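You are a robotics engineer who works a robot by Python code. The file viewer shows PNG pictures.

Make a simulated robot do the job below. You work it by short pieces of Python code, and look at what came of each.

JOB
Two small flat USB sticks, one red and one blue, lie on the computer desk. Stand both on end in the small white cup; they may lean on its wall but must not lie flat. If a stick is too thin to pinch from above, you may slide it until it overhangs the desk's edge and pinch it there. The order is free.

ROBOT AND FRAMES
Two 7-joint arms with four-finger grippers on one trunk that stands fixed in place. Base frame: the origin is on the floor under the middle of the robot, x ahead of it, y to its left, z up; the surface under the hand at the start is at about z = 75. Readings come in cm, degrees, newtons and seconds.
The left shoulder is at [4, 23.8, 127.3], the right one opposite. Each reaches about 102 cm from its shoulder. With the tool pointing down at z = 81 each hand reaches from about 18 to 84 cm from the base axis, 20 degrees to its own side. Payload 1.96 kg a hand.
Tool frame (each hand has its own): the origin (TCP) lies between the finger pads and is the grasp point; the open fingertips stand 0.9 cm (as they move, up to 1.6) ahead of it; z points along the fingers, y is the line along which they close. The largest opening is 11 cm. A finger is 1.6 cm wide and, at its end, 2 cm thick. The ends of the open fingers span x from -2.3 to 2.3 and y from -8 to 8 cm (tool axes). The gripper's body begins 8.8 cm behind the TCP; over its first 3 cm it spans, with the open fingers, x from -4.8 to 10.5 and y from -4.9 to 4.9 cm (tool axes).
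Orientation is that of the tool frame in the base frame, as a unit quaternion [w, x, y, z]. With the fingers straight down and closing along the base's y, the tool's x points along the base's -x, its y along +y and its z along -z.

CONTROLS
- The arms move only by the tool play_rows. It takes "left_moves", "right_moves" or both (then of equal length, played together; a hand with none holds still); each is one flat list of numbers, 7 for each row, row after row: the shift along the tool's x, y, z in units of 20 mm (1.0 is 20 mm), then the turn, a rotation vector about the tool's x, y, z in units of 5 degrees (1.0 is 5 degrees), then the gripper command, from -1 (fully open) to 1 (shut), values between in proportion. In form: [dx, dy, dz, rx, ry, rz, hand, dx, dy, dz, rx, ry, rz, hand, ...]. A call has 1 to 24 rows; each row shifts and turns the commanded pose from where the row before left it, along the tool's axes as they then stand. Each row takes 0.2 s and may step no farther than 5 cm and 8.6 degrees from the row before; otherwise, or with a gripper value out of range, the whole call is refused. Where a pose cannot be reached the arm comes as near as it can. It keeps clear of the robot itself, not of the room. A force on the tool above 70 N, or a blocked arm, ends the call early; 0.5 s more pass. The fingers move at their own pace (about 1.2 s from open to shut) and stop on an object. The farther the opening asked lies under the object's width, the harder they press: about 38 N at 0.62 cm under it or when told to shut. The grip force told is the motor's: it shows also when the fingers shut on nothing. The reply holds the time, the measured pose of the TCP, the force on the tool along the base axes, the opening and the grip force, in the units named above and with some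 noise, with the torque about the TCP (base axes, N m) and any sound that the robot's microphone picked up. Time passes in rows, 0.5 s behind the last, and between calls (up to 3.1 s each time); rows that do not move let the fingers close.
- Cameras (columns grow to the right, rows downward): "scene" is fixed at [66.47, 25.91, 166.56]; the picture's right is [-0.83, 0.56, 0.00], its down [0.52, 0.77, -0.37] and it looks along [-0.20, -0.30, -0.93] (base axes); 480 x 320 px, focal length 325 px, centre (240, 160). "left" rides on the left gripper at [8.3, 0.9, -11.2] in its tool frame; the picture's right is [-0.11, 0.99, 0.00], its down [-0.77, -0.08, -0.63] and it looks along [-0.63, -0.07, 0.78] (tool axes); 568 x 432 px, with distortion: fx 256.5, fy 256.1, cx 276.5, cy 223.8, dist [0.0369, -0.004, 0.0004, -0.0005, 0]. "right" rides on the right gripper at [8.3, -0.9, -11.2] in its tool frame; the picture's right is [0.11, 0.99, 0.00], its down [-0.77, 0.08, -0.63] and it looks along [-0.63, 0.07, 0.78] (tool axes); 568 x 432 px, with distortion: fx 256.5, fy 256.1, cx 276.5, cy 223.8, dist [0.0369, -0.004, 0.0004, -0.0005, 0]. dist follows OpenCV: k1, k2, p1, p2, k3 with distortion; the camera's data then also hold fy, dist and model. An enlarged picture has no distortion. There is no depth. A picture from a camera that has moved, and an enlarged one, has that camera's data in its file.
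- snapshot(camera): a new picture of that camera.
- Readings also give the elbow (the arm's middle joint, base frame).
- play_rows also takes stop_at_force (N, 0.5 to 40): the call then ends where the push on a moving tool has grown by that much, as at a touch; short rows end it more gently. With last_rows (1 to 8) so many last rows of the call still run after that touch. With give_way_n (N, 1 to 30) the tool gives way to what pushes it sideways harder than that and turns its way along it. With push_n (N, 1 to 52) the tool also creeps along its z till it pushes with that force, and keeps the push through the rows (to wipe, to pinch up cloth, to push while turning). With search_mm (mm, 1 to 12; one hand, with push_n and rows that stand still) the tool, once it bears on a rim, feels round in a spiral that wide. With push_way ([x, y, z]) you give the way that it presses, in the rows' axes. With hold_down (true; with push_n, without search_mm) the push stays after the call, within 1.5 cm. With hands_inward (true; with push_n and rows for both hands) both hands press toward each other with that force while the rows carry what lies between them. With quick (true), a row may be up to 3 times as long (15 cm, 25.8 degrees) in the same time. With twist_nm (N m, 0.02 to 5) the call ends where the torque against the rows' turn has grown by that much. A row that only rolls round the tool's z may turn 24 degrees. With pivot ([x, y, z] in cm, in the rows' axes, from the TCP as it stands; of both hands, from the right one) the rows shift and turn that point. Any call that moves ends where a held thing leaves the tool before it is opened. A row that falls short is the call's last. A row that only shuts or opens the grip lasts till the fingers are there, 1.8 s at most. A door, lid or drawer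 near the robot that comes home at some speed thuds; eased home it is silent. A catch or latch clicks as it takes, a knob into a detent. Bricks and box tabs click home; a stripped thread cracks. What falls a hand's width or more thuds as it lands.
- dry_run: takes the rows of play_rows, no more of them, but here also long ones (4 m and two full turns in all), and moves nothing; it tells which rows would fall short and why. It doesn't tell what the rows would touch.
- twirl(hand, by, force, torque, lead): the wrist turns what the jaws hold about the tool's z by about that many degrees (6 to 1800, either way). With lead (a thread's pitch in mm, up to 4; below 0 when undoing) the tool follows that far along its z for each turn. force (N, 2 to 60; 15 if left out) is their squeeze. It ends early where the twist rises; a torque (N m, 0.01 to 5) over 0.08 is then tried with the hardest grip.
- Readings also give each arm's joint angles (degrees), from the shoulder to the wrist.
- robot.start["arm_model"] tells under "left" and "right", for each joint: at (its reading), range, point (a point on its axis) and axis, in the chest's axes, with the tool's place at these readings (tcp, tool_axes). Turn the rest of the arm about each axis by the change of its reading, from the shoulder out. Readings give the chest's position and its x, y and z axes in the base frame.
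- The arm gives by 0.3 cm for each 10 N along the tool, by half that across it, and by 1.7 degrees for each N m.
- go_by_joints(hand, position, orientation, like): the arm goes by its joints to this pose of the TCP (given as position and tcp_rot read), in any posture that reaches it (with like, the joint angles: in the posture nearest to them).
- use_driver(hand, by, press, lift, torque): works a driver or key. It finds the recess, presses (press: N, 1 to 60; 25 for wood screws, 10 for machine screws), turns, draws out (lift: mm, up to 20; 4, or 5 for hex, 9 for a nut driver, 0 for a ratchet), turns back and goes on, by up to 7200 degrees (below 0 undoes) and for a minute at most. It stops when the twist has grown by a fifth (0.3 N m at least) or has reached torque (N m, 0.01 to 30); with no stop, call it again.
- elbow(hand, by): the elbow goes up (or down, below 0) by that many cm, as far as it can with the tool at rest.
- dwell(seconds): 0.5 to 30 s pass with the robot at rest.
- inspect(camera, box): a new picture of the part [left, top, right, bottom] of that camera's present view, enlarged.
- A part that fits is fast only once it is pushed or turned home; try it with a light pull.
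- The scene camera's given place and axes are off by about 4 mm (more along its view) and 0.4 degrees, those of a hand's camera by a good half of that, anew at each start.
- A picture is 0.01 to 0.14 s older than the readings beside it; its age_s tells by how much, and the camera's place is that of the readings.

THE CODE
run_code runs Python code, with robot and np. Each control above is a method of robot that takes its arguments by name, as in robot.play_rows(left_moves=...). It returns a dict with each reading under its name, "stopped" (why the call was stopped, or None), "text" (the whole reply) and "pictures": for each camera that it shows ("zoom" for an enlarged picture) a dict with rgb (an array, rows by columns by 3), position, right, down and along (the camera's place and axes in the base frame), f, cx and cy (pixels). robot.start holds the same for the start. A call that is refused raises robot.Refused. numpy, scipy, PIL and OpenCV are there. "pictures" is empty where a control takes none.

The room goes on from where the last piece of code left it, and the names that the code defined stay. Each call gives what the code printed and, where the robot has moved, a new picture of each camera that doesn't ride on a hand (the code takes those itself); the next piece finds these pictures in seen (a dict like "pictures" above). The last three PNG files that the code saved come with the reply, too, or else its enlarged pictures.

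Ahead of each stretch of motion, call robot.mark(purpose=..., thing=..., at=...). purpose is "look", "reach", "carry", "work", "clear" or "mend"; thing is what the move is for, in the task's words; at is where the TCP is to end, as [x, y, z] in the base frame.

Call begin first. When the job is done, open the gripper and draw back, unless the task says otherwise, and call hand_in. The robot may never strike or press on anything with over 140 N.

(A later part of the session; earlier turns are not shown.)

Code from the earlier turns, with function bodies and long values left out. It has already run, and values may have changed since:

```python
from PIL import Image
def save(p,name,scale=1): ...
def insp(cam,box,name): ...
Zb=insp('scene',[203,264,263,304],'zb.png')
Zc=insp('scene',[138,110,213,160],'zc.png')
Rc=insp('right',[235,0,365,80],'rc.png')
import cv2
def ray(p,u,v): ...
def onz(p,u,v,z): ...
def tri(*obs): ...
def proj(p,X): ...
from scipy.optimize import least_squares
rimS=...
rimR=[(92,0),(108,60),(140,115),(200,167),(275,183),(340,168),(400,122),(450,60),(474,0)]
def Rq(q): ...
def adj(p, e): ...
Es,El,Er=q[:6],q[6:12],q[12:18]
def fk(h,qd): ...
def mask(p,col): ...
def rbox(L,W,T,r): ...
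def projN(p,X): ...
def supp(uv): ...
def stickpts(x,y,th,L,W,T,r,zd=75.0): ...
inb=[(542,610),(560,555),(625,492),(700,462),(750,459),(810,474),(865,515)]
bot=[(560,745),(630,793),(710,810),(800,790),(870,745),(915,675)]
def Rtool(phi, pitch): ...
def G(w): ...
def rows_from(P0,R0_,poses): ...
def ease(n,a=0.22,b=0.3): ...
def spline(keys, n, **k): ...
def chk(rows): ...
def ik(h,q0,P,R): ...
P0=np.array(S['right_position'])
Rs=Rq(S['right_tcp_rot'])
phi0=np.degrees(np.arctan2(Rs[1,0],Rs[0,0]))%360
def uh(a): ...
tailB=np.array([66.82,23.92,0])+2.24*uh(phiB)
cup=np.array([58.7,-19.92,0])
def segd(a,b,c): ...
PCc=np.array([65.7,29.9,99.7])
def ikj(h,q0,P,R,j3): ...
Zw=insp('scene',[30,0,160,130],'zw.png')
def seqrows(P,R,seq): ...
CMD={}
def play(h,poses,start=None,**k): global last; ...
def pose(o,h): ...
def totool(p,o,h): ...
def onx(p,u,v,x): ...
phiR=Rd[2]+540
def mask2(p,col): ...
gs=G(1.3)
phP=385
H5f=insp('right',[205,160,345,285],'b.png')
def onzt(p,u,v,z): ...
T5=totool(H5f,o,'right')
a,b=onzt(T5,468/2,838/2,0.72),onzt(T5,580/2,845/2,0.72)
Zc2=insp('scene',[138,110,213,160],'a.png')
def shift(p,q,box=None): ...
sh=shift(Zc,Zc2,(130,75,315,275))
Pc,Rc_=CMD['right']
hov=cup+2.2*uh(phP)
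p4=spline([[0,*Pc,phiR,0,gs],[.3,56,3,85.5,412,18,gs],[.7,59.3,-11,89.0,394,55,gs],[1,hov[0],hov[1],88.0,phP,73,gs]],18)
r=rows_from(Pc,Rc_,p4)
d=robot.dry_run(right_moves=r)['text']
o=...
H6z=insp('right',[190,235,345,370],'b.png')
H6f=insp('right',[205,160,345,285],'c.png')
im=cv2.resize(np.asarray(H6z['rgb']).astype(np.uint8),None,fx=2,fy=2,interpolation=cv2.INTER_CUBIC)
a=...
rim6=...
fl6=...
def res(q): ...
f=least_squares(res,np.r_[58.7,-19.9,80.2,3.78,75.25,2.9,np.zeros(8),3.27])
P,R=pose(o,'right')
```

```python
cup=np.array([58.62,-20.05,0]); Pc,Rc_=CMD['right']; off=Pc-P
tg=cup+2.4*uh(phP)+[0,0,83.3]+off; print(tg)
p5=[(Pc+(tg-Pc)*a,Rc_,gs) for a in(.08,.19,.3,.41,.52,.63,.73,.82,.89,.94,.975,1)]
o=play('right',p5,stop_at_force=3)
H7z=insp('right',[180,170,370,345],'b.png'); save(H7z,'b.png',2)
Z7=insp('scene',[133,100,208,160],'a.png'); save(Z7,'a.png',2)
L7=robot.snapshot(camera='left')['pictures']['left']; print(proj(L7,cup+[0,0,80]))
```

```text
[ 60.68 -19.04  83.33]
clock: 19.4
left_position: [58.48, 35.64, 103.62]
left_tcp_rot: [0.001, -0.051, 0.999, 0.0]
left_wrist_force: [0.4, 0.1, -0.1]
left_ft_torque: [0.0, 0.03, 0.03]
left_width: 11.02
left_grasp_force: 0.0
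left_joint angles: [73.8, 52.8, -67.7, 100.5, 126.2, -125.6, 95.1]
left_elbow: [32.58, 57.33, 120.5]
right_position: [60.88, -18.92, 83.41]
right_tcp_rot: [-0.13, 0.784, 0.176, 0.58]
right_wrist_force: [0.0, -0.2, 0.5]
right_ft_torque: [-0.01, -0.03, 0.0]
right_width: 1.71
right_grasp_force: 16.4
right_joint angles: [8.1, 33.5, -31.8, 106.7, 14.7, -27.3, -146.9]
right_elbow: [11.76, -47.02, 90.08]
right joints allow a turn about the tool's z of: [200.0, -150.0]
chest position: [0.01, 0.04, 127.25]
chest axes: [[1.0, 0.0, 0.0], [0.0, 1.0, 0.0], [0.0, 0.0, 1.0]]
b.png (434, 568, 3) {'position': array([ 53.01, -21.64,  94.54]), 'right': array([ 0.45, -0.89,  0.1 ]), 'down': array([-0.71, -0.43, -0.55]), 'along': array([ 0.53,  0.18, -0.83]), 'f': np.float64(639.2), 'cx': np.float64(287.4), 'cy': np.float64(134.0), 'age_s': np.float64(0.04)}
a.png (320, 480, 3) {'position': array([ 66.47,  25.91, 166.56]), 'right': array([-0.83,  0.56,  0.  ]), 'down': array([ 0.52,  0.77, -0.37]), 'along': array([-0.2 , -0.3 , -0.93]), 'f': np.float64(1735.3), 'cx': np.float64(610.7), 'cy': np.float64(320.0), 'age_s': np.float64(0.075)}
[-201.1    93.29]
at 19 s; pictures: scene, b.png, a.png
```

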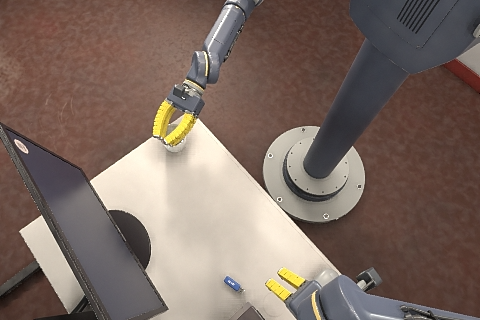

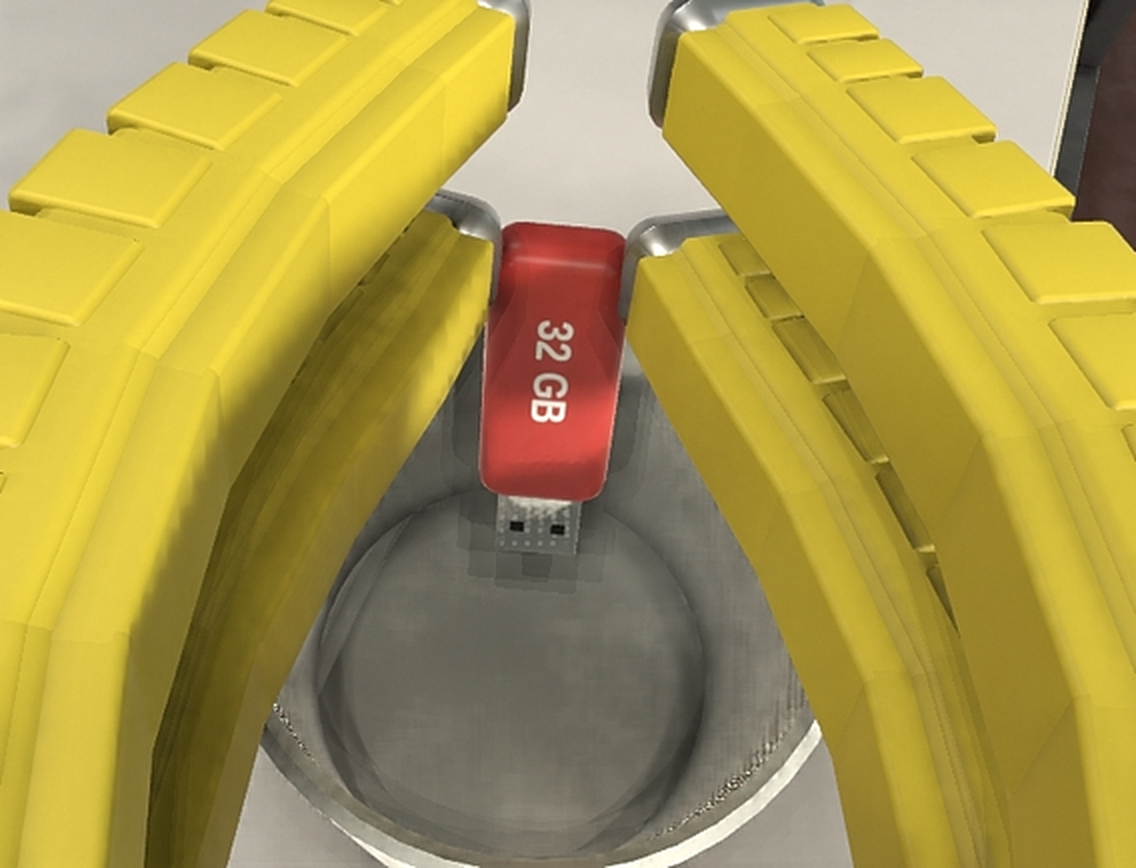

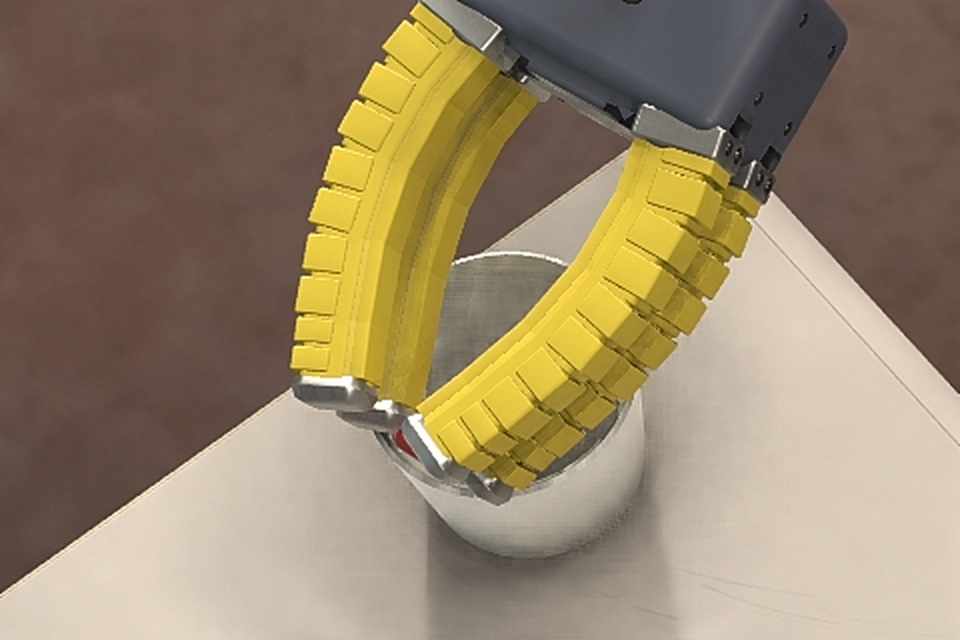

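```python
Pc,Rc_=CMD['right']
robot.mark(purpose='clear',thing='red USB stick',at=[48,-31,95])
o=play('right',[(Pc,Rc_,G(3.4))]*2)
H8z=insp('right',[180,170,370,345],'b.png'); save(H8z,'b.png',2)
Z8=insp('scene',[133,100,208,160],'a.png'); save(Z8,'a.png',2)
```

```text
clock: 20.4
left_position: [58.48, 35.64, 103.62]
left_tcp_rot: [0.001, -0.051, 0.999, 0.0]
left_wrist_force: [1.0, 0.1, 0.1]
left_mean force: [0.12, 0.21, -0.03]
left_ft_torque: [0.0, -0.03, -0.03]
left_width: 11.02
left_grasp_force: 0.0
left_joint angles: [73.8, 52.9, -67.7, 100.5, 126.2, -125.6, 95.1]
left_elbow: [32.58, 57.33, 120.5]
right_position: [60.87, -18.92, 83.4]
right_tcp_rot: [-0.13, 0.784, 0.176, 0.58]
right_wrist_force: [-0.1, 0.4, -0.1]
right_mean force: [-0.1, -0.1, 0.04]
right_ft_torque: [-0.04, -0.02, 0.02]
right_width: 3.49
right_grasp_force: 3.7
right_joint angles: [8.1, 33.5, -31.8, 106.7, 14.7, -27.3, -146.9]
right_elbow: [11.76, -47.02, 90.08]
right joints allow a turn about the tool's z of: [200.0, -150.0]
chest position: [0.01, 0.04, 127.25]
chest axes: [[1.0, 0.0, 0.0], [0.0, 1.0, 0.0], [0.0, 0.0, 1.0]]
b.png (434, 568, 3) {'position': array([ 53.01, -21.64,  94.53]), 'right': array([ 0.45, -0.89,  0.1 ]), 'down': array([-0.71, -0.43, -0.55]), 'along': array([ 0.53,  0.18, -0.83]), 'f': np.float64(639.2), 'cx': np.float64(287.4), 'cy': np.float64(134.0), 'age_s': np.float64(0.035)}
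a.png (320, 480, 3) {'position': array([ 66.47,  25.91, 166.56]), 'right': array([-0.83,  0.56,  0.  ]), 'down': array([ 0.52,  0.77, -0.37]), 'along': array([-0.2 , -0.3 , -0.93]), 'f': np.float64(1735.3), 'cx': np.float64(610.7), 'cy': np.float64(320.0), 'age_s': np.float64(0.071)}
at 20 s; pictures: scene, b.png, a.png
```

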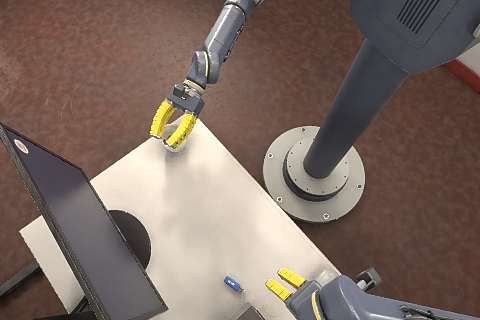

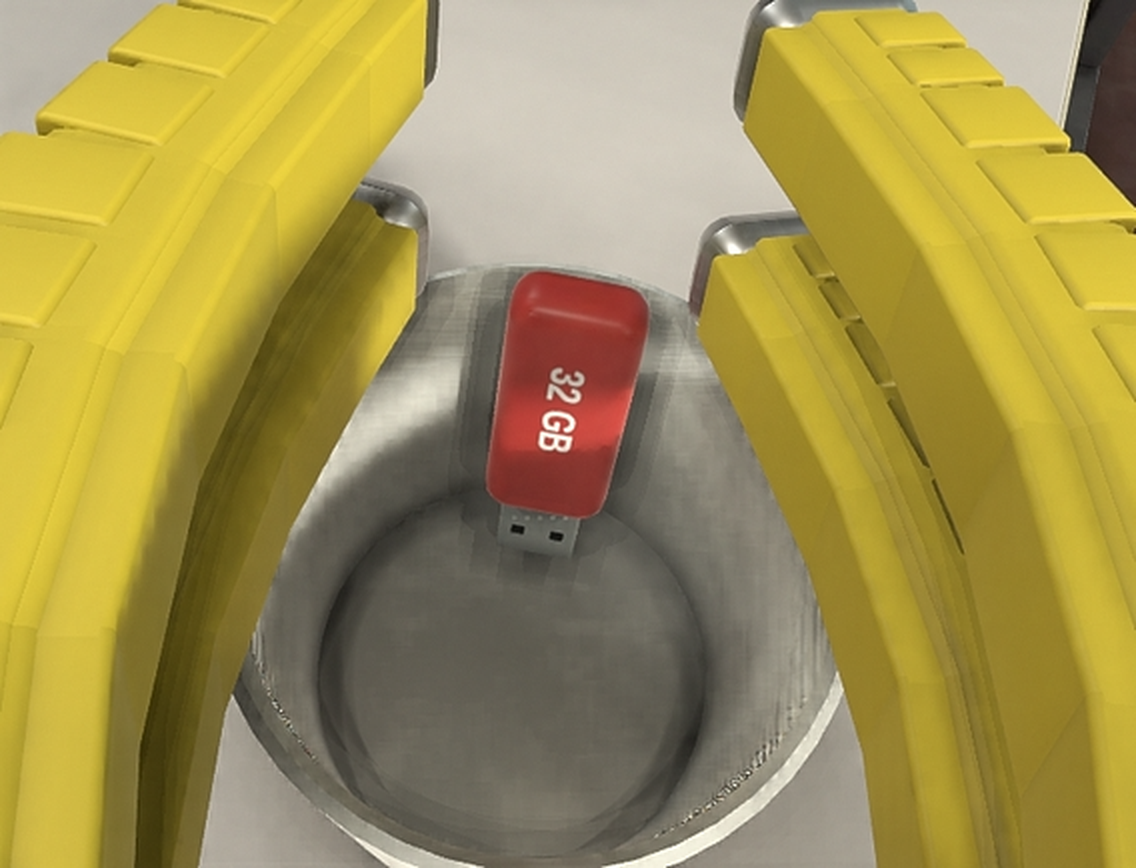

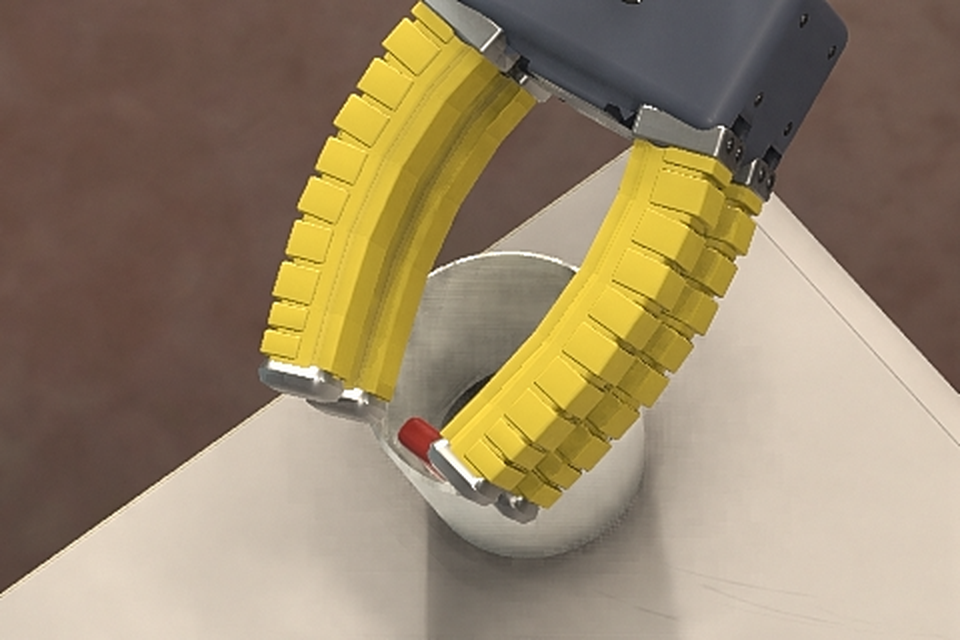

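```python
Zb2=insp('scene',[203,264,263,304],'a.png'); print('blue shift',shift(Zb,Zb2,(150,80,345,250)))
phiB=291.2; gB=tailB+0.95*uh(phiB); print(gB)
n=20
PL0,RL0=pose(o,'left'); CMD['left']=(PL0,RL0)
pl=spline([[0,*PL0,phi0,0,-1],[.35,60,24.5,99.5,222,0,0.0],[.65,64.8,20.2,90,260,0,G(3.0)],[1,gB[0],gB[1],79.5,phiB,0,G(3.0)]],n)
Pc,Rc_=CMD['right']
pr=spline([[0,*Pc,phP,73,G(3.4)],[.25,Pc[0]-1.0,Pc[1]-.5,87,phP,73,G(3.4)],[1,47.5,-29,93,phP,70,-1]],12); pr+=[pr[-1]]*(n-12)
rl,rr=rows_from(PL0,RL0,pl),rows_from(Pc,Rc_,pr); chk(rl);chk(rr)
print(robot.dry_run(left_moves=rl,right_moves=rr)['text'])
ex=np.array([0.992,0.124,0]);ey=np.array([-0.124,0.992,0])
def dPC(X):
    d=np.atleast_2d(X)-PCc; a=np.c_[np.maximum(-d@ex,0),np.maximum(np.maximum(-d@ey,d@ey-17),0),np.maximum(d[:,2],0)]; return np.linalg.norm(a,axis=1).min()
def handpts(w):
    pts=[[x,s*(w/2+2.5),1.5] for x in(-2.3,2.3) for s in(-1,1)]+[[x,s*max(6.2,w/2+2),z] for x in(-2.3,2.3) for s in(-1,1) for z in(-3,-6,-9)]
    pts+=[[x,y,z] for x in(-4.8,0,4.8) for y in(-4.9,0,4.9) for z in(-8.8,-12)]+[[-7,y,z] for y in(-2.5,2.5) for z in(-12,-17)]+[[10.5,y,z] for y in(-2.5,2.5) for z in(-9,-13)]
    return np.array(pts)
q=np.array(o['left_joint angles'])
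for p,R_,g in pl+[(np.r_[gB[:2],76.4],pl[-1][1],G(3))]:
    ds=[]
    for j3 in(-70,-100,-130):
        q,c=ikj('left',q,p,R_,j3); J=fk('left',q)[2]; ds.append((round(dPC(np.linspace(J[4],J[5],30)),1),round(q[6])))
    print(p.round(1),'hand %.1f'%dPC(handpts(5.5*(1-g))@R_.T+p),'wrist %.1f'%dPC(J[5]),ds)
```

```text
a.png (320, 480, 3) {'position': array([ 66.47,  25.91, 166.56]), 'right': array([-0.83,  0.56,  0.  ]), 'down': array([ 0.52,  0.77, -0.37]), 'along': array([-0.2 , -0.3 , -0.93]), 'f': np.float64(2602.9), 'cx': np.float64(296.0), 'cy': np.float64(-832.0), 'age_s': np.float64(0.071)}
blue shift (0, 0, 1.0)
[67.97 20.95  0.  ]
20 rows, max step 2.7135585663861113 cm 8.464197613296445 deg
20 rows, max step 2.8389031114935888 cm 0.5855478558673688 deg
every row is in reach
[ 58.5  35.  103.6] hand 4.9 wrist 27.5 [(np.float64(27.4), 97), (np.float64(27.5), 86), (np.float64(27.5), 74)]
[ 58.5  33.8 103.5] hand 5.3 wrist 27.4 [(np.float64(27.4), 101), (np.float64(27.4), 90), (np.float64(27.4), 78)]
[ 58.6  32.1 103.2] hand 5.6 wrist 27.1 [(np.float64(27.1), 107), (np.float64(27.1), 96), (np.float64(27.1), 84)]
[ 58.8  30.  102.6] hand 6.0 wrist 26.6 [(np.float64(26.5), 115), (np.float64(26.6), 104), (np.float64(26.6), 92)]
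[ 59.1  28.  101.8] hand 6.6 wrist 25.8 [(np.float64(25.7), 124), (np.float64(25.8), 112), (np.float64(25.8), 99)]
[ 59.5  26.2 100.8] hand 7.1 wrist 25.0 [(np.float64(24.7), 132), (np.float64(25.0), 120), (np.float64(25.0), 107)]
[59.9 24.8 99.7] hand 7.4 wrist 24.1 [(np.float64(23.6), 139), (np.float64(24.1), 127), (np.float64(24.1), 115)]
[60.5 23.5 98.4] hand 7.5 wrist 23.0 [(np.float64(22.3), 146), (np.float64(23.0), 135), (np.float64(23.0), 123)]
[61.5 22.3 96.6] hand 6.9 wrist 21.5 [(np.float64(20.5), 153), (np.float64(21.5), 142), (np.float64(21.5), 130)]
[62.7 21.2 94.4] hand 5.6 wrist 19.7 [(np.float64(18.3), 159), (np.float64(19.6), 149), (np.float64(19.7), 138)]
[63.9 20.5 92.1] hand 5.0 wrist 18.0 [(np.float64(16.2), 164), (np.float64(17.7), 155), (np.float64(18.0), 144)]
[64.8 20.2 90. ] hand 3.9 wrist 16.3 [(np.float64(14.4), 168), (np.float64(15.9), 160), (np.float64(16.3), 150)]
[65.5 20.2 88.1] hand 3.2 wrist 14.8 [(np.float64(12.7), 171), (np.float64(14.2), 165), (np.float64(14.8), 155)]
[66.2 20.2 86.2] hand 2.9 wrist 13.4 [(np.float64(11.1), 174), (np.float64(12.5), 169), (np.float64(13.4), 159)]
[66.8 20.3 84.3] hand 2.6 wrist 12.1 [(np.float64(9.6), 177), (np.float64(10.9), 172), (np.float64(12.0), 163)]
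[67.2 20.4 82.7] hand 2.4 wrist 11.2 [(np.float64(8.5), 179), (np.float64(9.6), 175), (np.float64(10.8), 166)]
[67.6 20.6 81.4] hand 2.1 wrist 10.5 [(np.float64(7.6), 181), (np.float64(8.6), 177), (np.float64(9.9), 168)]
[67.8 20.8 80.5] hand 2.0 wrist 10.0 [(np.float64(6.9), 182), (np.float64(7.9), 178), (np.float64(9.2), 170)]
[67.9 20.9 79.8] hand 1.8 wrist 9.7 [(np.float64(6.5), 182), (np.float64(7.4), 179), (np.float64(8.7), 171)]
[68.  20.9 79.5] hand 1.8 wrist 9.5 [(np.float64(6.4), 183), (np.float64(7.1), 179), (np.float64(8.5), 171)]
[68.  20.9 76.4] hand 1.8 wrist 9.2 [(np.float64(5.7), 179), (np.float64(5.6), 177), (np.float64(6.9), 169)]
at 20 s; pictures: scene, a.png
```

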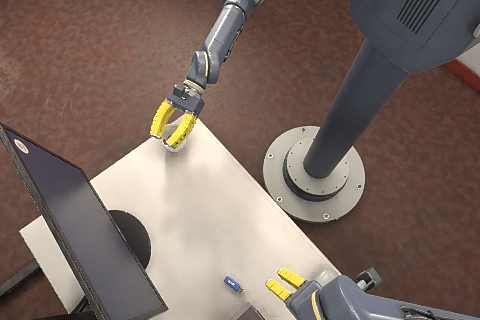

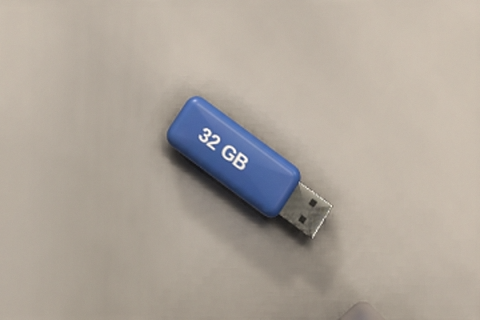

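```python
aZw=adj(Zw,Es)
im=cv2.resize(np.asarray(Zw['rgb']).astype(np.uint8),None,fx=4,fy=4,interpolation=cv2.INTER_CUBIC)
for x,col in((-4.8,(0,255,0)),(-7,(255,0,0))):
    for z in(-9,-12,-15):
        a=proj(aZw,P0+Rs@[x,-2,z])*4;b=proj(aZw,P0+Rs@[x,2,z])*4
        cv2.line(im,tuple(int(v) for v in a),tuple(int(v) for v in b),col,2)
Image.fromarray(im[750:1280,550:1400]).save('ov.png')
```

```text
at 20 s; pictures: ov.png
```

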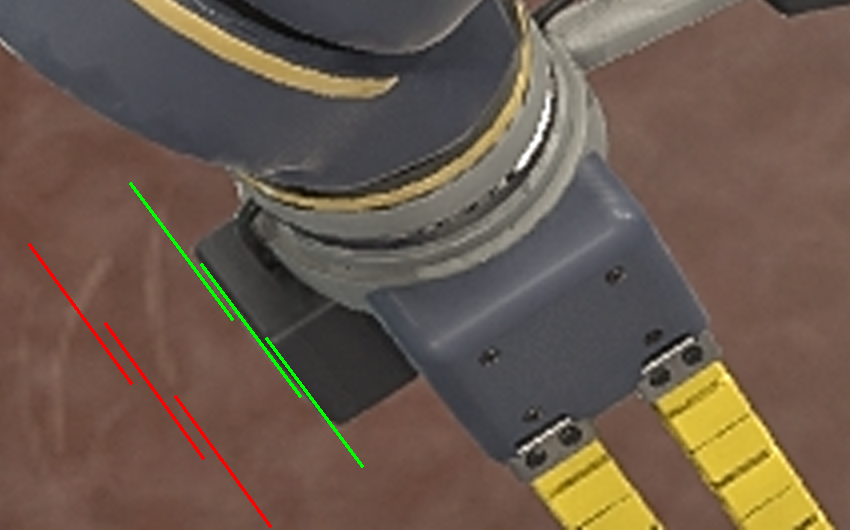

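```python
robot.mark(purpose='reach',thing='blue USB stick',at=[float(gB[0]),float(gB[1]),76.4])
o=robot.play_rows(left_moves=rl,right_moves=rr); print(o['text'])
CMD['left']=pl[-1][:2]; CMD['right']=pr[-1][:2]
J=fk('left',o['left_joint angles'])[2]; print('forearm axis to PC',dPC(np.linspace(J[4],J[5],30)))
K1=robot.snapshot(camera='left')['pictures']['left']; save(K1,'left.png',2)
K1f=insp('left',[205,160,345,285],'b.png'); save(K1f,'b.png',2)
Z9=insp('scene',[138,110,213,160],'a.png'); save(Z9,'a.png',2)
```

```text
clock: 24.8
left_position: [68.15, 20.98, 79.45]
left_tcp_rot: [0.001, 0.825, -0.565, -0.001]
left_wrist_force: [0.0, -0.1, 0.0]
left_ft_torque: [0.0, 0.02, 0.0]
left_width: 3.08
left_grasp_force: 4.1
left_joint angles: [84.7, 22.6, -124.1, 68.3, 117.2, -64.3, 172.6]
left_elbow: [45.75, 38.33, 121.6]
right_position: [47.58, -28.88, 93.05]
right_tcp_rot: [-0.126, 0.8, 0.177, 0.56]
right_wrist_force: [-0.3, -0.6, 0.5]
right_ft_torque: [0.03, 0.04, 0.0]
right_width: 11.0
right_grasp_force: 0.1
right_joint angles: [-13.2, 54.0, -15.0, 133.0, 20.3, -34.3, -135.6]
right_elbow: [1.01, -59.46, 100.4]
left joints allow a turn about the tool's z of: [350.0, -10.0]
right joints allow a turn about the tool's z of: [360.0, -100.0]
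chest position: [0.02, 0.06, 127.25]
chest axes: [[1.0, 0.0, 0.0], [0.0, 1.0, -0.0001], [0.0, 0.0001, 1.0]]
forearm axis to PC 8.134687372703832
b.png (434, 568, 3) {'position': array([70.38, 12.87, 90.53]), 'right': array([-0.97, -0.26,  0.  ]), 'down': array([-0.2 ,  0.75,  0.63]), 'along': array([-0.16,  0.61, -0.77]), 'f': np.float64(891.0), 'cx': np.float64(288.9), 'cy': np.float64(221.4), 'age_s': np.float64(0.023)}
a.png (320, 480, 3) {'position': array([ 66.47,  25.91, 166.56]), 'right': array([-0.83,  0.56,  0.  ]), 'down': array([ 0.52,  0.77, -0.37]), 'along': array([-0.2 , -0.3 , -0.93]), 'f': np.float64(2082.3), 'cx': np.float64(652.8), 'cy': np.float64(320.0), 'age_s': np.float64(0.079)}
at 25 s; pictures: scene, left.png, b.png, a.png
```

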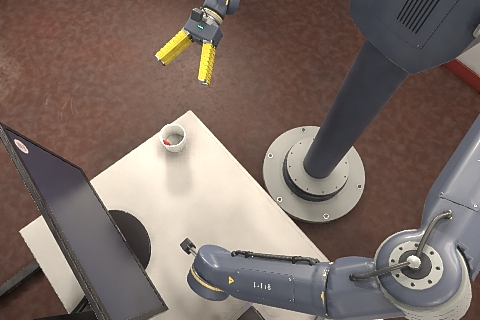

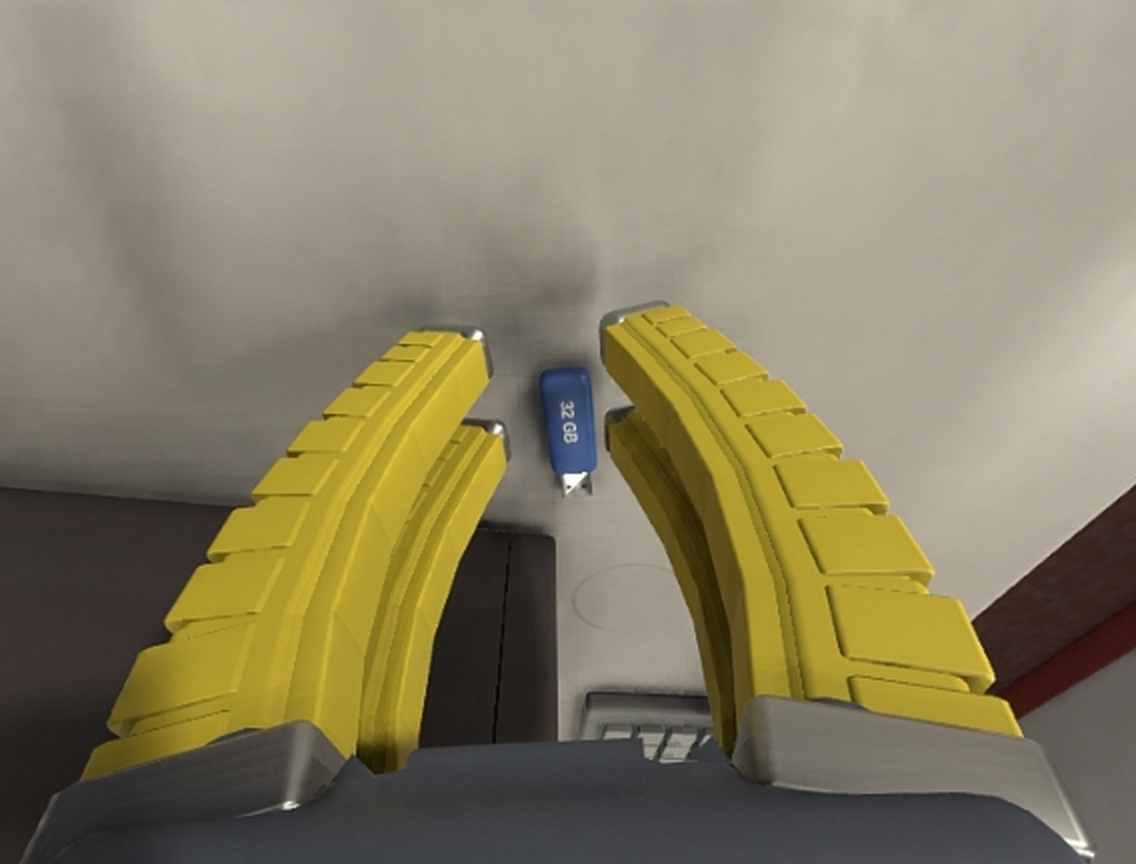

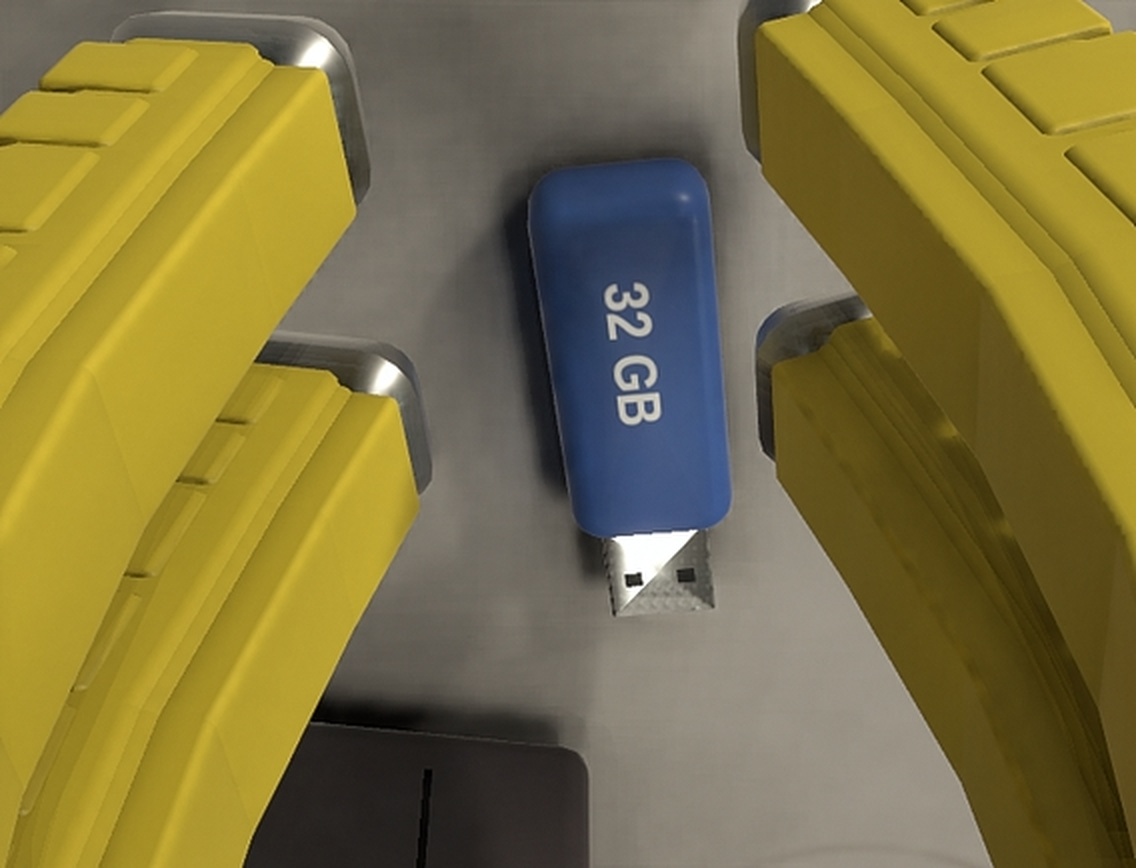

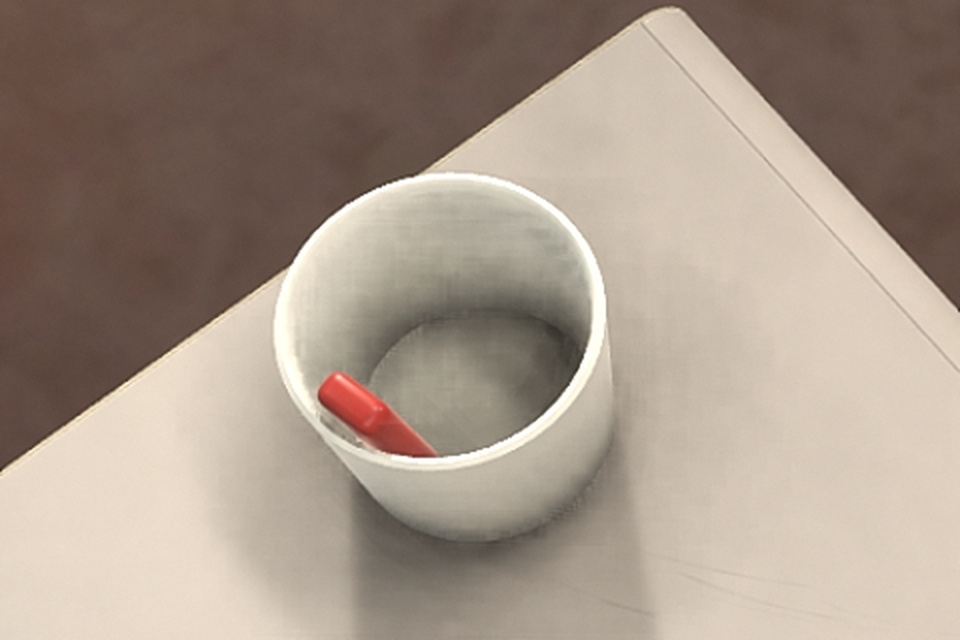

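```python
P,R=pose(o,'left'); T=totool(K1f,o,'left'); print(T['position'])
fp={}
for nm,(u,v) in dict(nearL=(324,70),nearR=(756,24),nearL2=(356,210),nearR2=(763,178),farL=(396,400),farR=(772,366),farL2=(419,508),farR2=(778,480)).items():
    fp[nm]=onzt(T,u/2,v/2,0.6); print(nm,fp[nm])
M=np.mean(list(fp.values()),0); print('finger mid',M)
c4=mask2(K1f,'blue'); print(c4.min(0)*2,c4.max(0)*2)
f=least_squares(lambda q:supp(projN(K1f,stickpts(q[0],q[1],q[2],4.48,1.8,1.04,.4,q[3])))-supp(c4)-.5,[66.8,23.9,111,75]); print(f.x,np.abs(f.fun).max()); Fq=f.x
t=np.array([Fq[0],Fq[1],Fq[3]+.52])-2.24*uh(Fq[2]); print('tail in tool',R.T@(t-P),'axis',R.T@uh(Fq[2]))
for z in(75.72,75.9):
    a,b=onz(K1f,613/2,616/2,z),onz(K1f,715/2,607/2,z); print(z,R.T@(a-P),R.T@(b-P),np.linalg.norm(a-b))
```

```text
[  8.36   0.88 -11.08]
nearL [ 2.54 -1.62  0.6 ]
nearR [2.57 1.51 0.6 ]
nearL2 [ 1.36 -1.61  0.6 ]
nearR2 [1.3 1.5 0.6]
farL [-0.49 -1.62  0.6 ]
farR [-0.47  1.5   0.6 ]
farL2 [-1.69 -1.62  0.6 ]
farR2 [-1.7  1.5  0.6]
finger mid [ 0.43 -0.06  0.6 ]
[529. 159.] [731. 537.]
[ 66.91  23.41 111.28  75.07] 0.8385228671020215
tail in tool [-0.47  0.26  3.86] axis [-1.  0.  0.]
75.72 [-6.28 -0.32  3.73] [-6.27  0.87  3.74] 1.1903522104049187
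75.9 [-6.1  -0.31  3.55] [-6.09  0.87  3.56] 1.1758847291170984
at 25 s; pictures: none, as the robot has not moved
```

```python
Pc,Rc_=CMD['left']; tgt=Pc+Rc_@np.array([0.05,0.32,0]); g=G(3.0)
p6=[(np.r_[(Pc+(tgt-Pc)*a)[:2],z],Rc_,g) for a,z in[(.25,79.05),(.55,78.55),(.8,78.05),(.95,77.6),(1,77.25),(1,77.0)]]
p6+=[(np.r_[tgt[:2],z],Rc_,g) for z in np.arange(76.88,76.0,-0.11)]
d=robot.dry_run(left_moves=rows_from(Pc,Rc_,p6))['text']; print(d)
if 'every row' in d:
    o=play('left',p6,stop_at_force=3)
    J=fk('left',o['left_joint angles'])[2]; print('forearm axis to PC',dPC(np.linspace(J[4],J[5],30)))
    K2f=insp('left',[205,160,345,285],'b.png'); save(K2f,'b.png',2)
```

```text
every row is in reach
clock: 27.9
left_position: [67.87, 20.73, 76.51]
left_tcp_rot: [0.001, 0.825, -0.566, -0.001]
left_wrist_force: [0.1, -0.4, 0.6]
left_ft_torque: [0.01, 0.01, -0.02]
left_width: 3.08
left_grasp_force: 3.8
left_joint angles: [82.1, 21.2, -124.8, 65.6, 116.4, -61.9, 171.2]
left_elbow: [45.34, 37.38, 119.98]
right_position: [47.58, -28.89, 93.04]
right_tcp_rot: [-0.126, 0.8, 0.177, 0.56]
right_wrist_force: [0.0, 0.0, 0.1]
right_ft_torque: [0.02, -0.01, 0.0]
right_width: 11.0
right_grasp_force: 0.0
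right_joint angles: [-13.2, 54.0, -15.0, 133.0, 20.3, -34.3, -135.6]
right_elbow: [1.01, -59.46, 100.4]
left joints allow a turn about the tool's z of: [350.0, -10.0]
chest position: [0.01, 0.04, 127.25]
chest axes: [[1.0, 0.0, 0.0], [0.0, 1.0, 0.0], [0.0, 0.0, 1.0]]
stopped in row 13 (left hand): the force on the tool changed by as much as was asked; the commanded pose now lies on the row's line, as far along as the tool got
forearm axis to PC 6.832678021586049
b.png (434, 568, 3) {'position': array([70.09, 12.59, 87.57]), 'right': array([-0.97, -0.26,  0.  ]), 'down': array([-0.2 ,  0.75,  0.63]), 'along': array([-0.16,  0.61, -0.77]), 'f': np.float64(891.0), 'cx': np.float64(288.9), 'cy': np.float64(221.4), 'age_s': np.float64(0.033)}
at 28 s; pictures: scene, b.png
```

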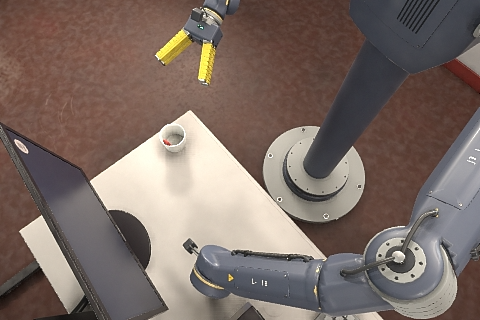

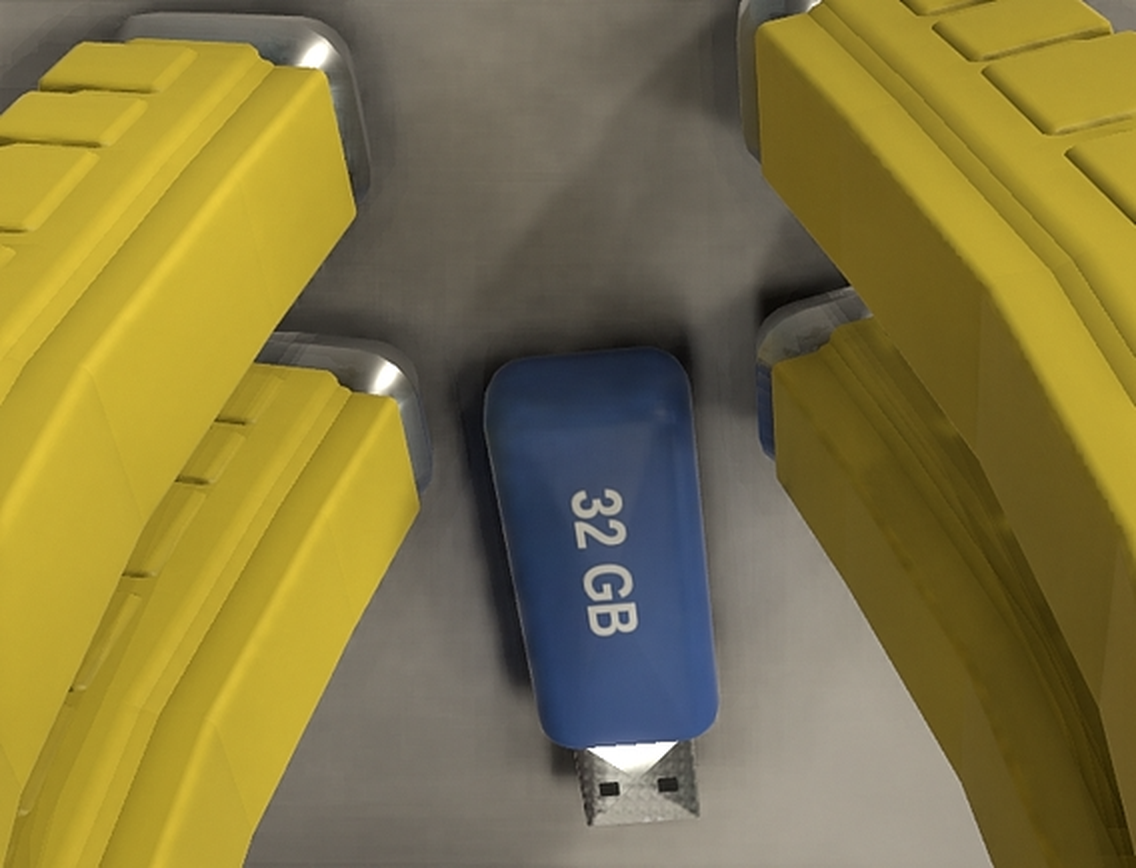

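```python
Pc,Rc_=pose(o,'left'); CMD['left']=(Pc,Rc_)
o=play('left',[(Pc,Rc_,gs)]*3)
if 1.5<o['left_width']<1.95:
    robot.mark(purpose='carry',thing='blue USB stick',at=[58.4,-22.4,83.3])
    o=play('left',[(Pc+[0,y,z],Rc_,gs) for y,z in((0,.25),(0,.8),(-.2,1.7),(-.6,2.6),(-1.0,3.2))])
K3f=insp('left',[205,160,345,285],'b.png'); save(K3f,'b.png',2)
```

```text
clock: 29.2
left_position: [67.91, 20.66, 76.6]
left_tcp_rot: [0.0, 0.825, -0.565, -0.002]
left_wrist_force: [-0.3, -0.3, 1.9]
left_mean force: [-0.27, -0.15, 0.59]
left_ft_torque: [-0.02, 0.01, 0.03]
left_width: 1.73
left_grasp_force: 16.7
left_joint angles: [82.2, 21.3, -124.8, 65.7, 116.4, -62.0, 171.3]
left_elbow: [45.54, 37.24, 119.58]
right_position: [47.58, -28.88, 93.05]
right_tcp_rot: [-0.126, 0.8, 0.177, 0.56]
right_wrist_force: [0.1, 0.4, -0.6]
right_mean force: [0.07, 0.2, 0.14]
right_ft_torque: [0.03, 0.02, -0.01]
right_width: 11.0
right_grasp_force: 0.2
right_joint angles: [-13.2, 54.0, -15.0, 133.0, 20.3, -34.3, -135.6]
right_elbow: [1.01, -59.46, 100.4]
left joints allow a turn about the tool's z of: [350.0, -10.0]
chest position: [-0.0, 0.04, 127.25]
chest axes: [[1.0, 0.0, 0.0], [0.0, 1.0, 0.0], [0.0, 0.0, 1.0]]
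clock: 30.6
left_position: [67.68, 19.79, 79.74]
left_tcp_rot: [0.0, 0.825, -0.565, -0.001]
left_wrist_force: [-0.4, 0.0, -0.1]
left_ft_torque: [0.01, 0.01, 0.01]
left_width: 1.68
left_grasp_force: 16.3
left_joint angles: [87.2, 20.6, -129.1, 69.6, 119.6, -60.7, 172.7]
left_elbow: [46.21, 36.89, 122.92]
right_position: [47.58, -28.87, 93.05]
right_tcp_rot: [-0.126, 0.8, 0.177, 0.56]
right_wrist_force: [-0.1, 0.3, 0.7]
right_ft_torque: [0.01, 0.0, 0.03]
right_width: 11.0
right_grasp_force: 0.1
right_joint angles: [-13.2, 54.0, -15.0, 133.0, 20.3, -34.3, -135.6]
right_elbow: [1.01, -59.46, 100.4]
left joints allow a turn about the tool's z of: [350.0, -10.0]
chest position: [0.01, 0.05, 127.25]
chest axes: [[1.0, 0.0, 0.0], [0.0, 1.0, -0.0001], [0.0, 0.0001, 1.0]]
b.png (434, 568, 3) {'position': array([69.92, 11.65, 90.8 ]), 'right': array([-0.97, -0.26,  0.  ]), 'down': array([-0.2 ,  0.75,  0.63]), 'along': array([-0.16,  0.61, -0.78]), 'f': np.float64(891.0), 'cx': np.float64(288.9), 'cy': np.float64(221.4), 'age_s': np.float64(0.038)}
at 31 s; pictures: scene, b.png
```

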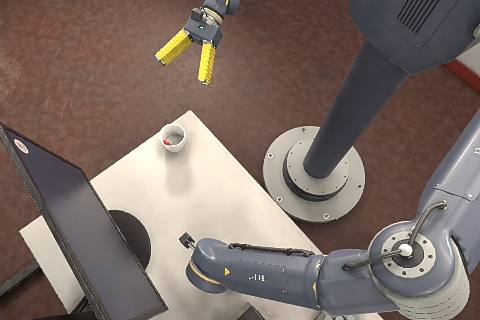

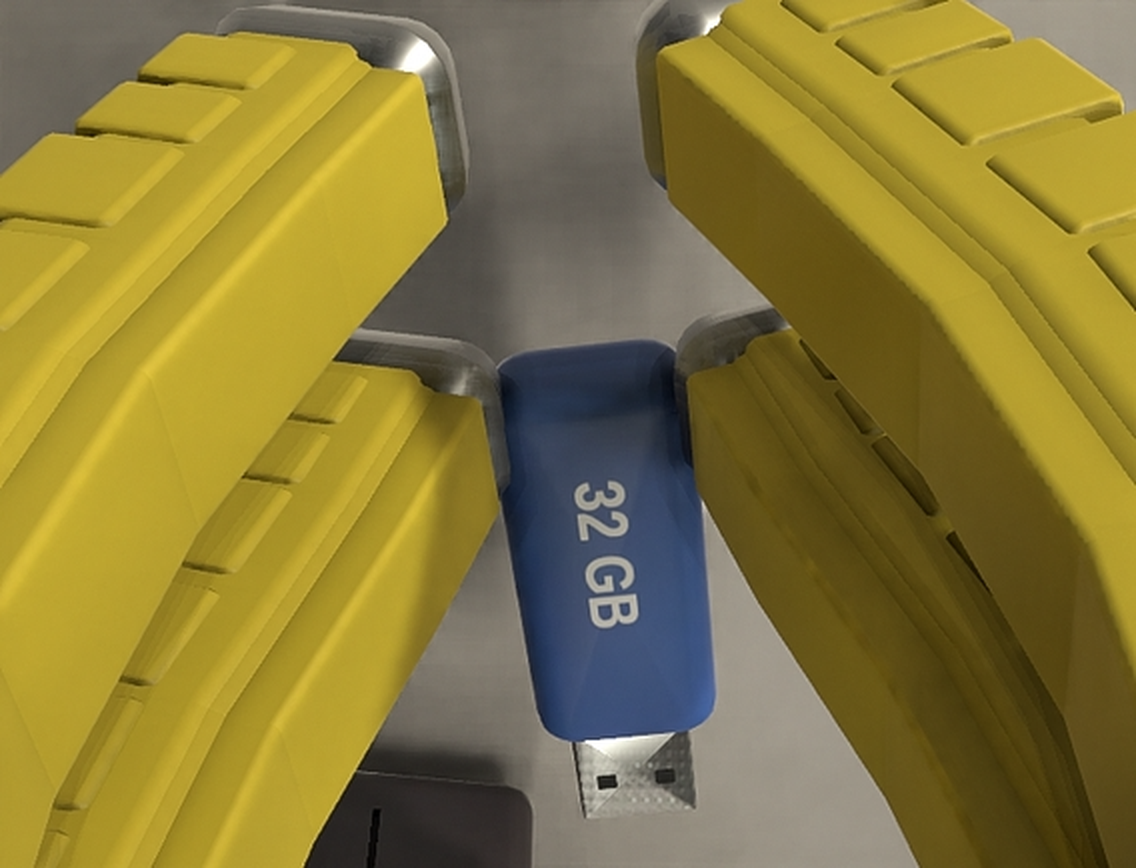

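```python
phQ=264; Pc,Rc_=CMD['left']; hov=cup+2.0*uh(phQ)
p7=spline([[0,*Pc,phiB,0,gs],[.3,64.5,8,85,279,12,gs],[.7,59.8,-11,89.3,267,50,gs],[1,hov[0],hov[1],88.2,phQ,73,gs]],20)
r=rows_from(Pc,Rc_,p7); chk(r); d=robot.dry_run(left_moves=r)['text']; print(d)
q=np.array(o['left_joint angles']); mins=[]
for i,(p,R_,g_) in enumerate(p7):
    ds=[]
    for j3 in(-125,-90,-60):
        qq,c=ikj('left',q,p,R_,j3); J=fk('left',qq)[2]; ds.append(round(float(dPC(np.linspace(J[4],J[5],30))),1))
        if j3==-90: q=qq
    print((p+R_@[-6.7,0,.95]).round(1),'wrist',J[5].round(0),ds,q.round(0))
Z10=insp('scene',[138,110,213,160],'a.png'); print('cup shift',shift(Z9,Z10,(130,75,315,275)))
```

```text
20 rows, max step 3.355039395952391 cm 7.03945546365129 deg
every row is in reach
[65.4 25.4 79. ] wrist [ 68.  19. 103.] [9.8, 8.0, 7.7] [ 69.  26. -90.  70. 101. -89. 182.]
[65.2 24.4 79.6] wrist [ 67.  18. 103.] [10.7, 8.9, 8.5] [ 69.  26. -90.  72. 102. -89. 183.]
[64.9 22.8 80.3] wrist [ 67.  17. 104.] [12.1, 10.1, 9.7] [ 70.  26. -90.  74. 102. -89. 183.]
[64.5 20.6 81.1] wrist [ 66.  16. 105.] [13.8, 11.6, 11.0] [ 70.  26. -90.  77. 102. -88. 182.]
[64.1 18.1 81.9] wrist [ 65.  15. 106.] [15.4, 12.9, 12.3] [ 71.  26. -90.  79. 102. -86. 181.]
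[63.7 15.4 82.5] wrist [ 64.  13. 107.] [16.9, 14.1, 13.5] [ 71.  25. -90.  81. 103. -83. 180.]
[63.2 12.6 82.9] wrist [ 63.  12. 108.] [18.2, 15.1, 14.4] [ 72.  25. -90.  83. 103. -80. 178.]
[62.7  9.4 83.3] wrist [ 63.  11. 108.] [19.1, 15.8, 15.2] [ 72.  24. -90.  85. 103. -75. 175.]
[62.1  6.  83.6] wrist [ 62.  10. 108.] [19.8, 16.2, 15.8] [ 71.  24. -90.  86. 104. -68. 171.]
[61.5  2.4 83.8] wrist [ 61.   9. 107.] [20.1, 16.4, 16.3] [ 71.  23. -90.  86. 106. -62. 165.]
[60.9 -1.3 83.8] wrist [ 61.   8. 106.] [20.2, 16.4, 16.8] [ 70.  22. -90.  86. 109. -55. 158.]
[60.3 -4.8 83.7] wrist [ 61.   7. 105.] [20.1, 16.3, 17.4] [ 69.  21. -90.  84. 113. -49. 151.]
[59.9 -8.  83.5] wrist [ 61.   6. 104.] [20.0, 16.3, 18.1] [ 67.  19. -90.  82. 118. -45. 143.]
[ 59.5 -11.1  83.2] wrist [ 61.   5. 102.] [19.9, 16.4, 19.1] [ 66.  17. -90.  80. 124. -41. 134.]
[ 59.2 -14.   82.8] wrist [ 61.   3. 100.] [19.9, 16.8, 20.2] [ 64.  15. -90.  77. 132. -39. 124.]
[ 58.9 -16.4  82.5] wrist [61.  2. 99.] [19.9, 17.3, 21.2] [ 63.  13. -90.  74. 139. -38. 115.]
[ 58.7 -18.3  82.2] wrist [61.  1. 97.] [20.0, 17.8, 22.0] [ 62.  11. -90.  71. 146. -37. 108.]
[ 58.6 -19.6  81.9] wrist [61.  0. 96.] [20.2, 18.3, 22.7] [ 61.  10. -90.  69. 151. -38. 103.]
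[ 58.5 -20.5  81.6] wrist [61. -0. 95.] [20.3, 18.7, 23.2] [ 61.   9. -90.  67. 154. -38. 100.]
[ 58.5 -21.   81.5] wrist [61. -0. 95.] [20.4, 19.0, 23.5] [ 60.   8. -90.  66. 156. -38.  98.]
a.png (320, 480, 3) {'position': array([ 66.47,  25.91, 166.56]), 'right': array([-0.83,  0.56,  0.  ]), 'down': array([ 0.52,  0.77, -0.37]), 'along': array([-0.2 , -0.3 , -0.93]), 'f': np.float64(2082.3), 'cx': np.float64(652.8), 'cy': np.float64(320.0), 'age_s': np.float64(0.094)}
cup shift (0, 0, 1.0)
at 31 s; pictures: scene, a.png
```

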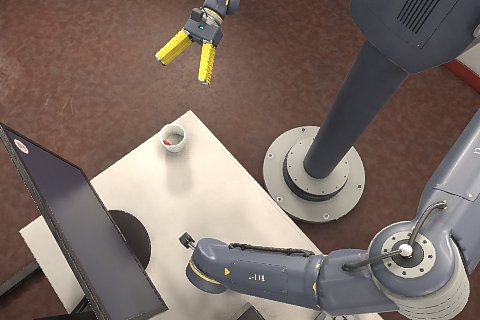

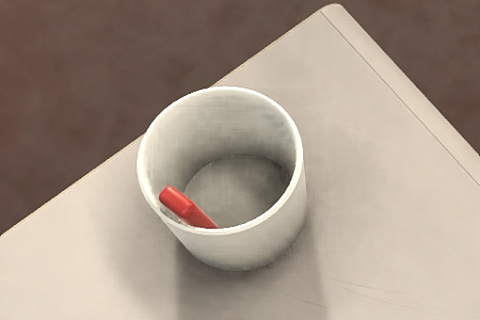

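```python
o=play('left',p7)
K4z=insp('left',[205,235,360,370],'b.png'); 
im=cv2.resize(np.asarray(K4z['rgb']).astype(np.uint8),None,fx=2,fy=2,interpolation=cv2.INTER_CUBIC)
for rr_,z,col in((3.79,80.45,(255,0,0)),(2.9,75.2,(0,0,255))):
    for a in range(0,360,10):
        u=proj(K4z,cup+rr_*uh(a)+[0,0,z])*2; cv2.circle(im,(int(u[0]),int(u[1])),2,col,-1)
Image.fromarray(im).save('b.png')
R4=robot.snapshot(camera='right')['pictures']['right']; save(R4,'right.png',2)
Z11=insp('scene',[133,100,208,160],'a.png'); save(Z11,'a.png',2)
```

```text
clock: 35.1
left_position: [58.38, -21.89, 88.13]
left_tcp_rot: [-0.442, -0.54, 0.595, -0.399]
left_wrist_force: [-0.5, 0.8, 0.3]
left_ft_torque: [0.01, 0.01, 0.01]
left_width: 1.68
left_grasp_force: 16.4
left_joint angles: [53.0, 7.5, -75.9, 66.3, 137.6, -45.8, 110.9]
left_elbow: [40.02, 26.53, 101.39]
right_position: [47.58, -28.88, 93.05]
right_tcp_rot: [-0.126, 0.8, 0.177, 0.56]
right_wrist_force: [-0.6, 1.0, 0.5]
right_ft_torque: [-0.03, -0.01, -0.02]
right_width: 11.0
right_grasp_force: 0.0
right_joint angles: [-13.2, 54.0, -15.0, 133.0, 20.3, -34.3, -135.6]
right_elbow: [1.01, -59.46, 100.4]
left joints allow a turn about the tool's z of: [300.0, -80.0]
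chest position: [0.01, 0.04, 127.25]
chest axes: [[1.0, 0.0, 0.0], [0.0, 1.0, 0.0], [0.0, 0.0, 1.0]]
b.png (434, 568, 3) {'position': array([ 58.33, -13.62,  99.3 ]), 'right': array([-0.99,  0.13, -0.1 ]), 'down': array([ 0.17,  0.81, -0.56]), 'along': array([ 0.01, -0.56, -0.83]), 'f': np.float64(833.4), 'cx': np.float64(264.5), 'cy': np.float64(-36.3), 'age_s': np.float64(0.036)}
a.png (320, 480, 3) {'position': array([ 66.47,  25.91, 166.56]), 'right': array([-0.83,  0.56,  0.  ]), 'down': array([ 0.52,  0.77, -0.37]), 'along': array([-0.2 , -0.3 , -0.93]), 'f': np.float64(1735.3), 'cx': np.float64(610.7), 'cy': np.float64(320.0), 'age_s': np.float64(0.058)}
at 35 s; pictures: scene, b.png, right.png, a.png
```

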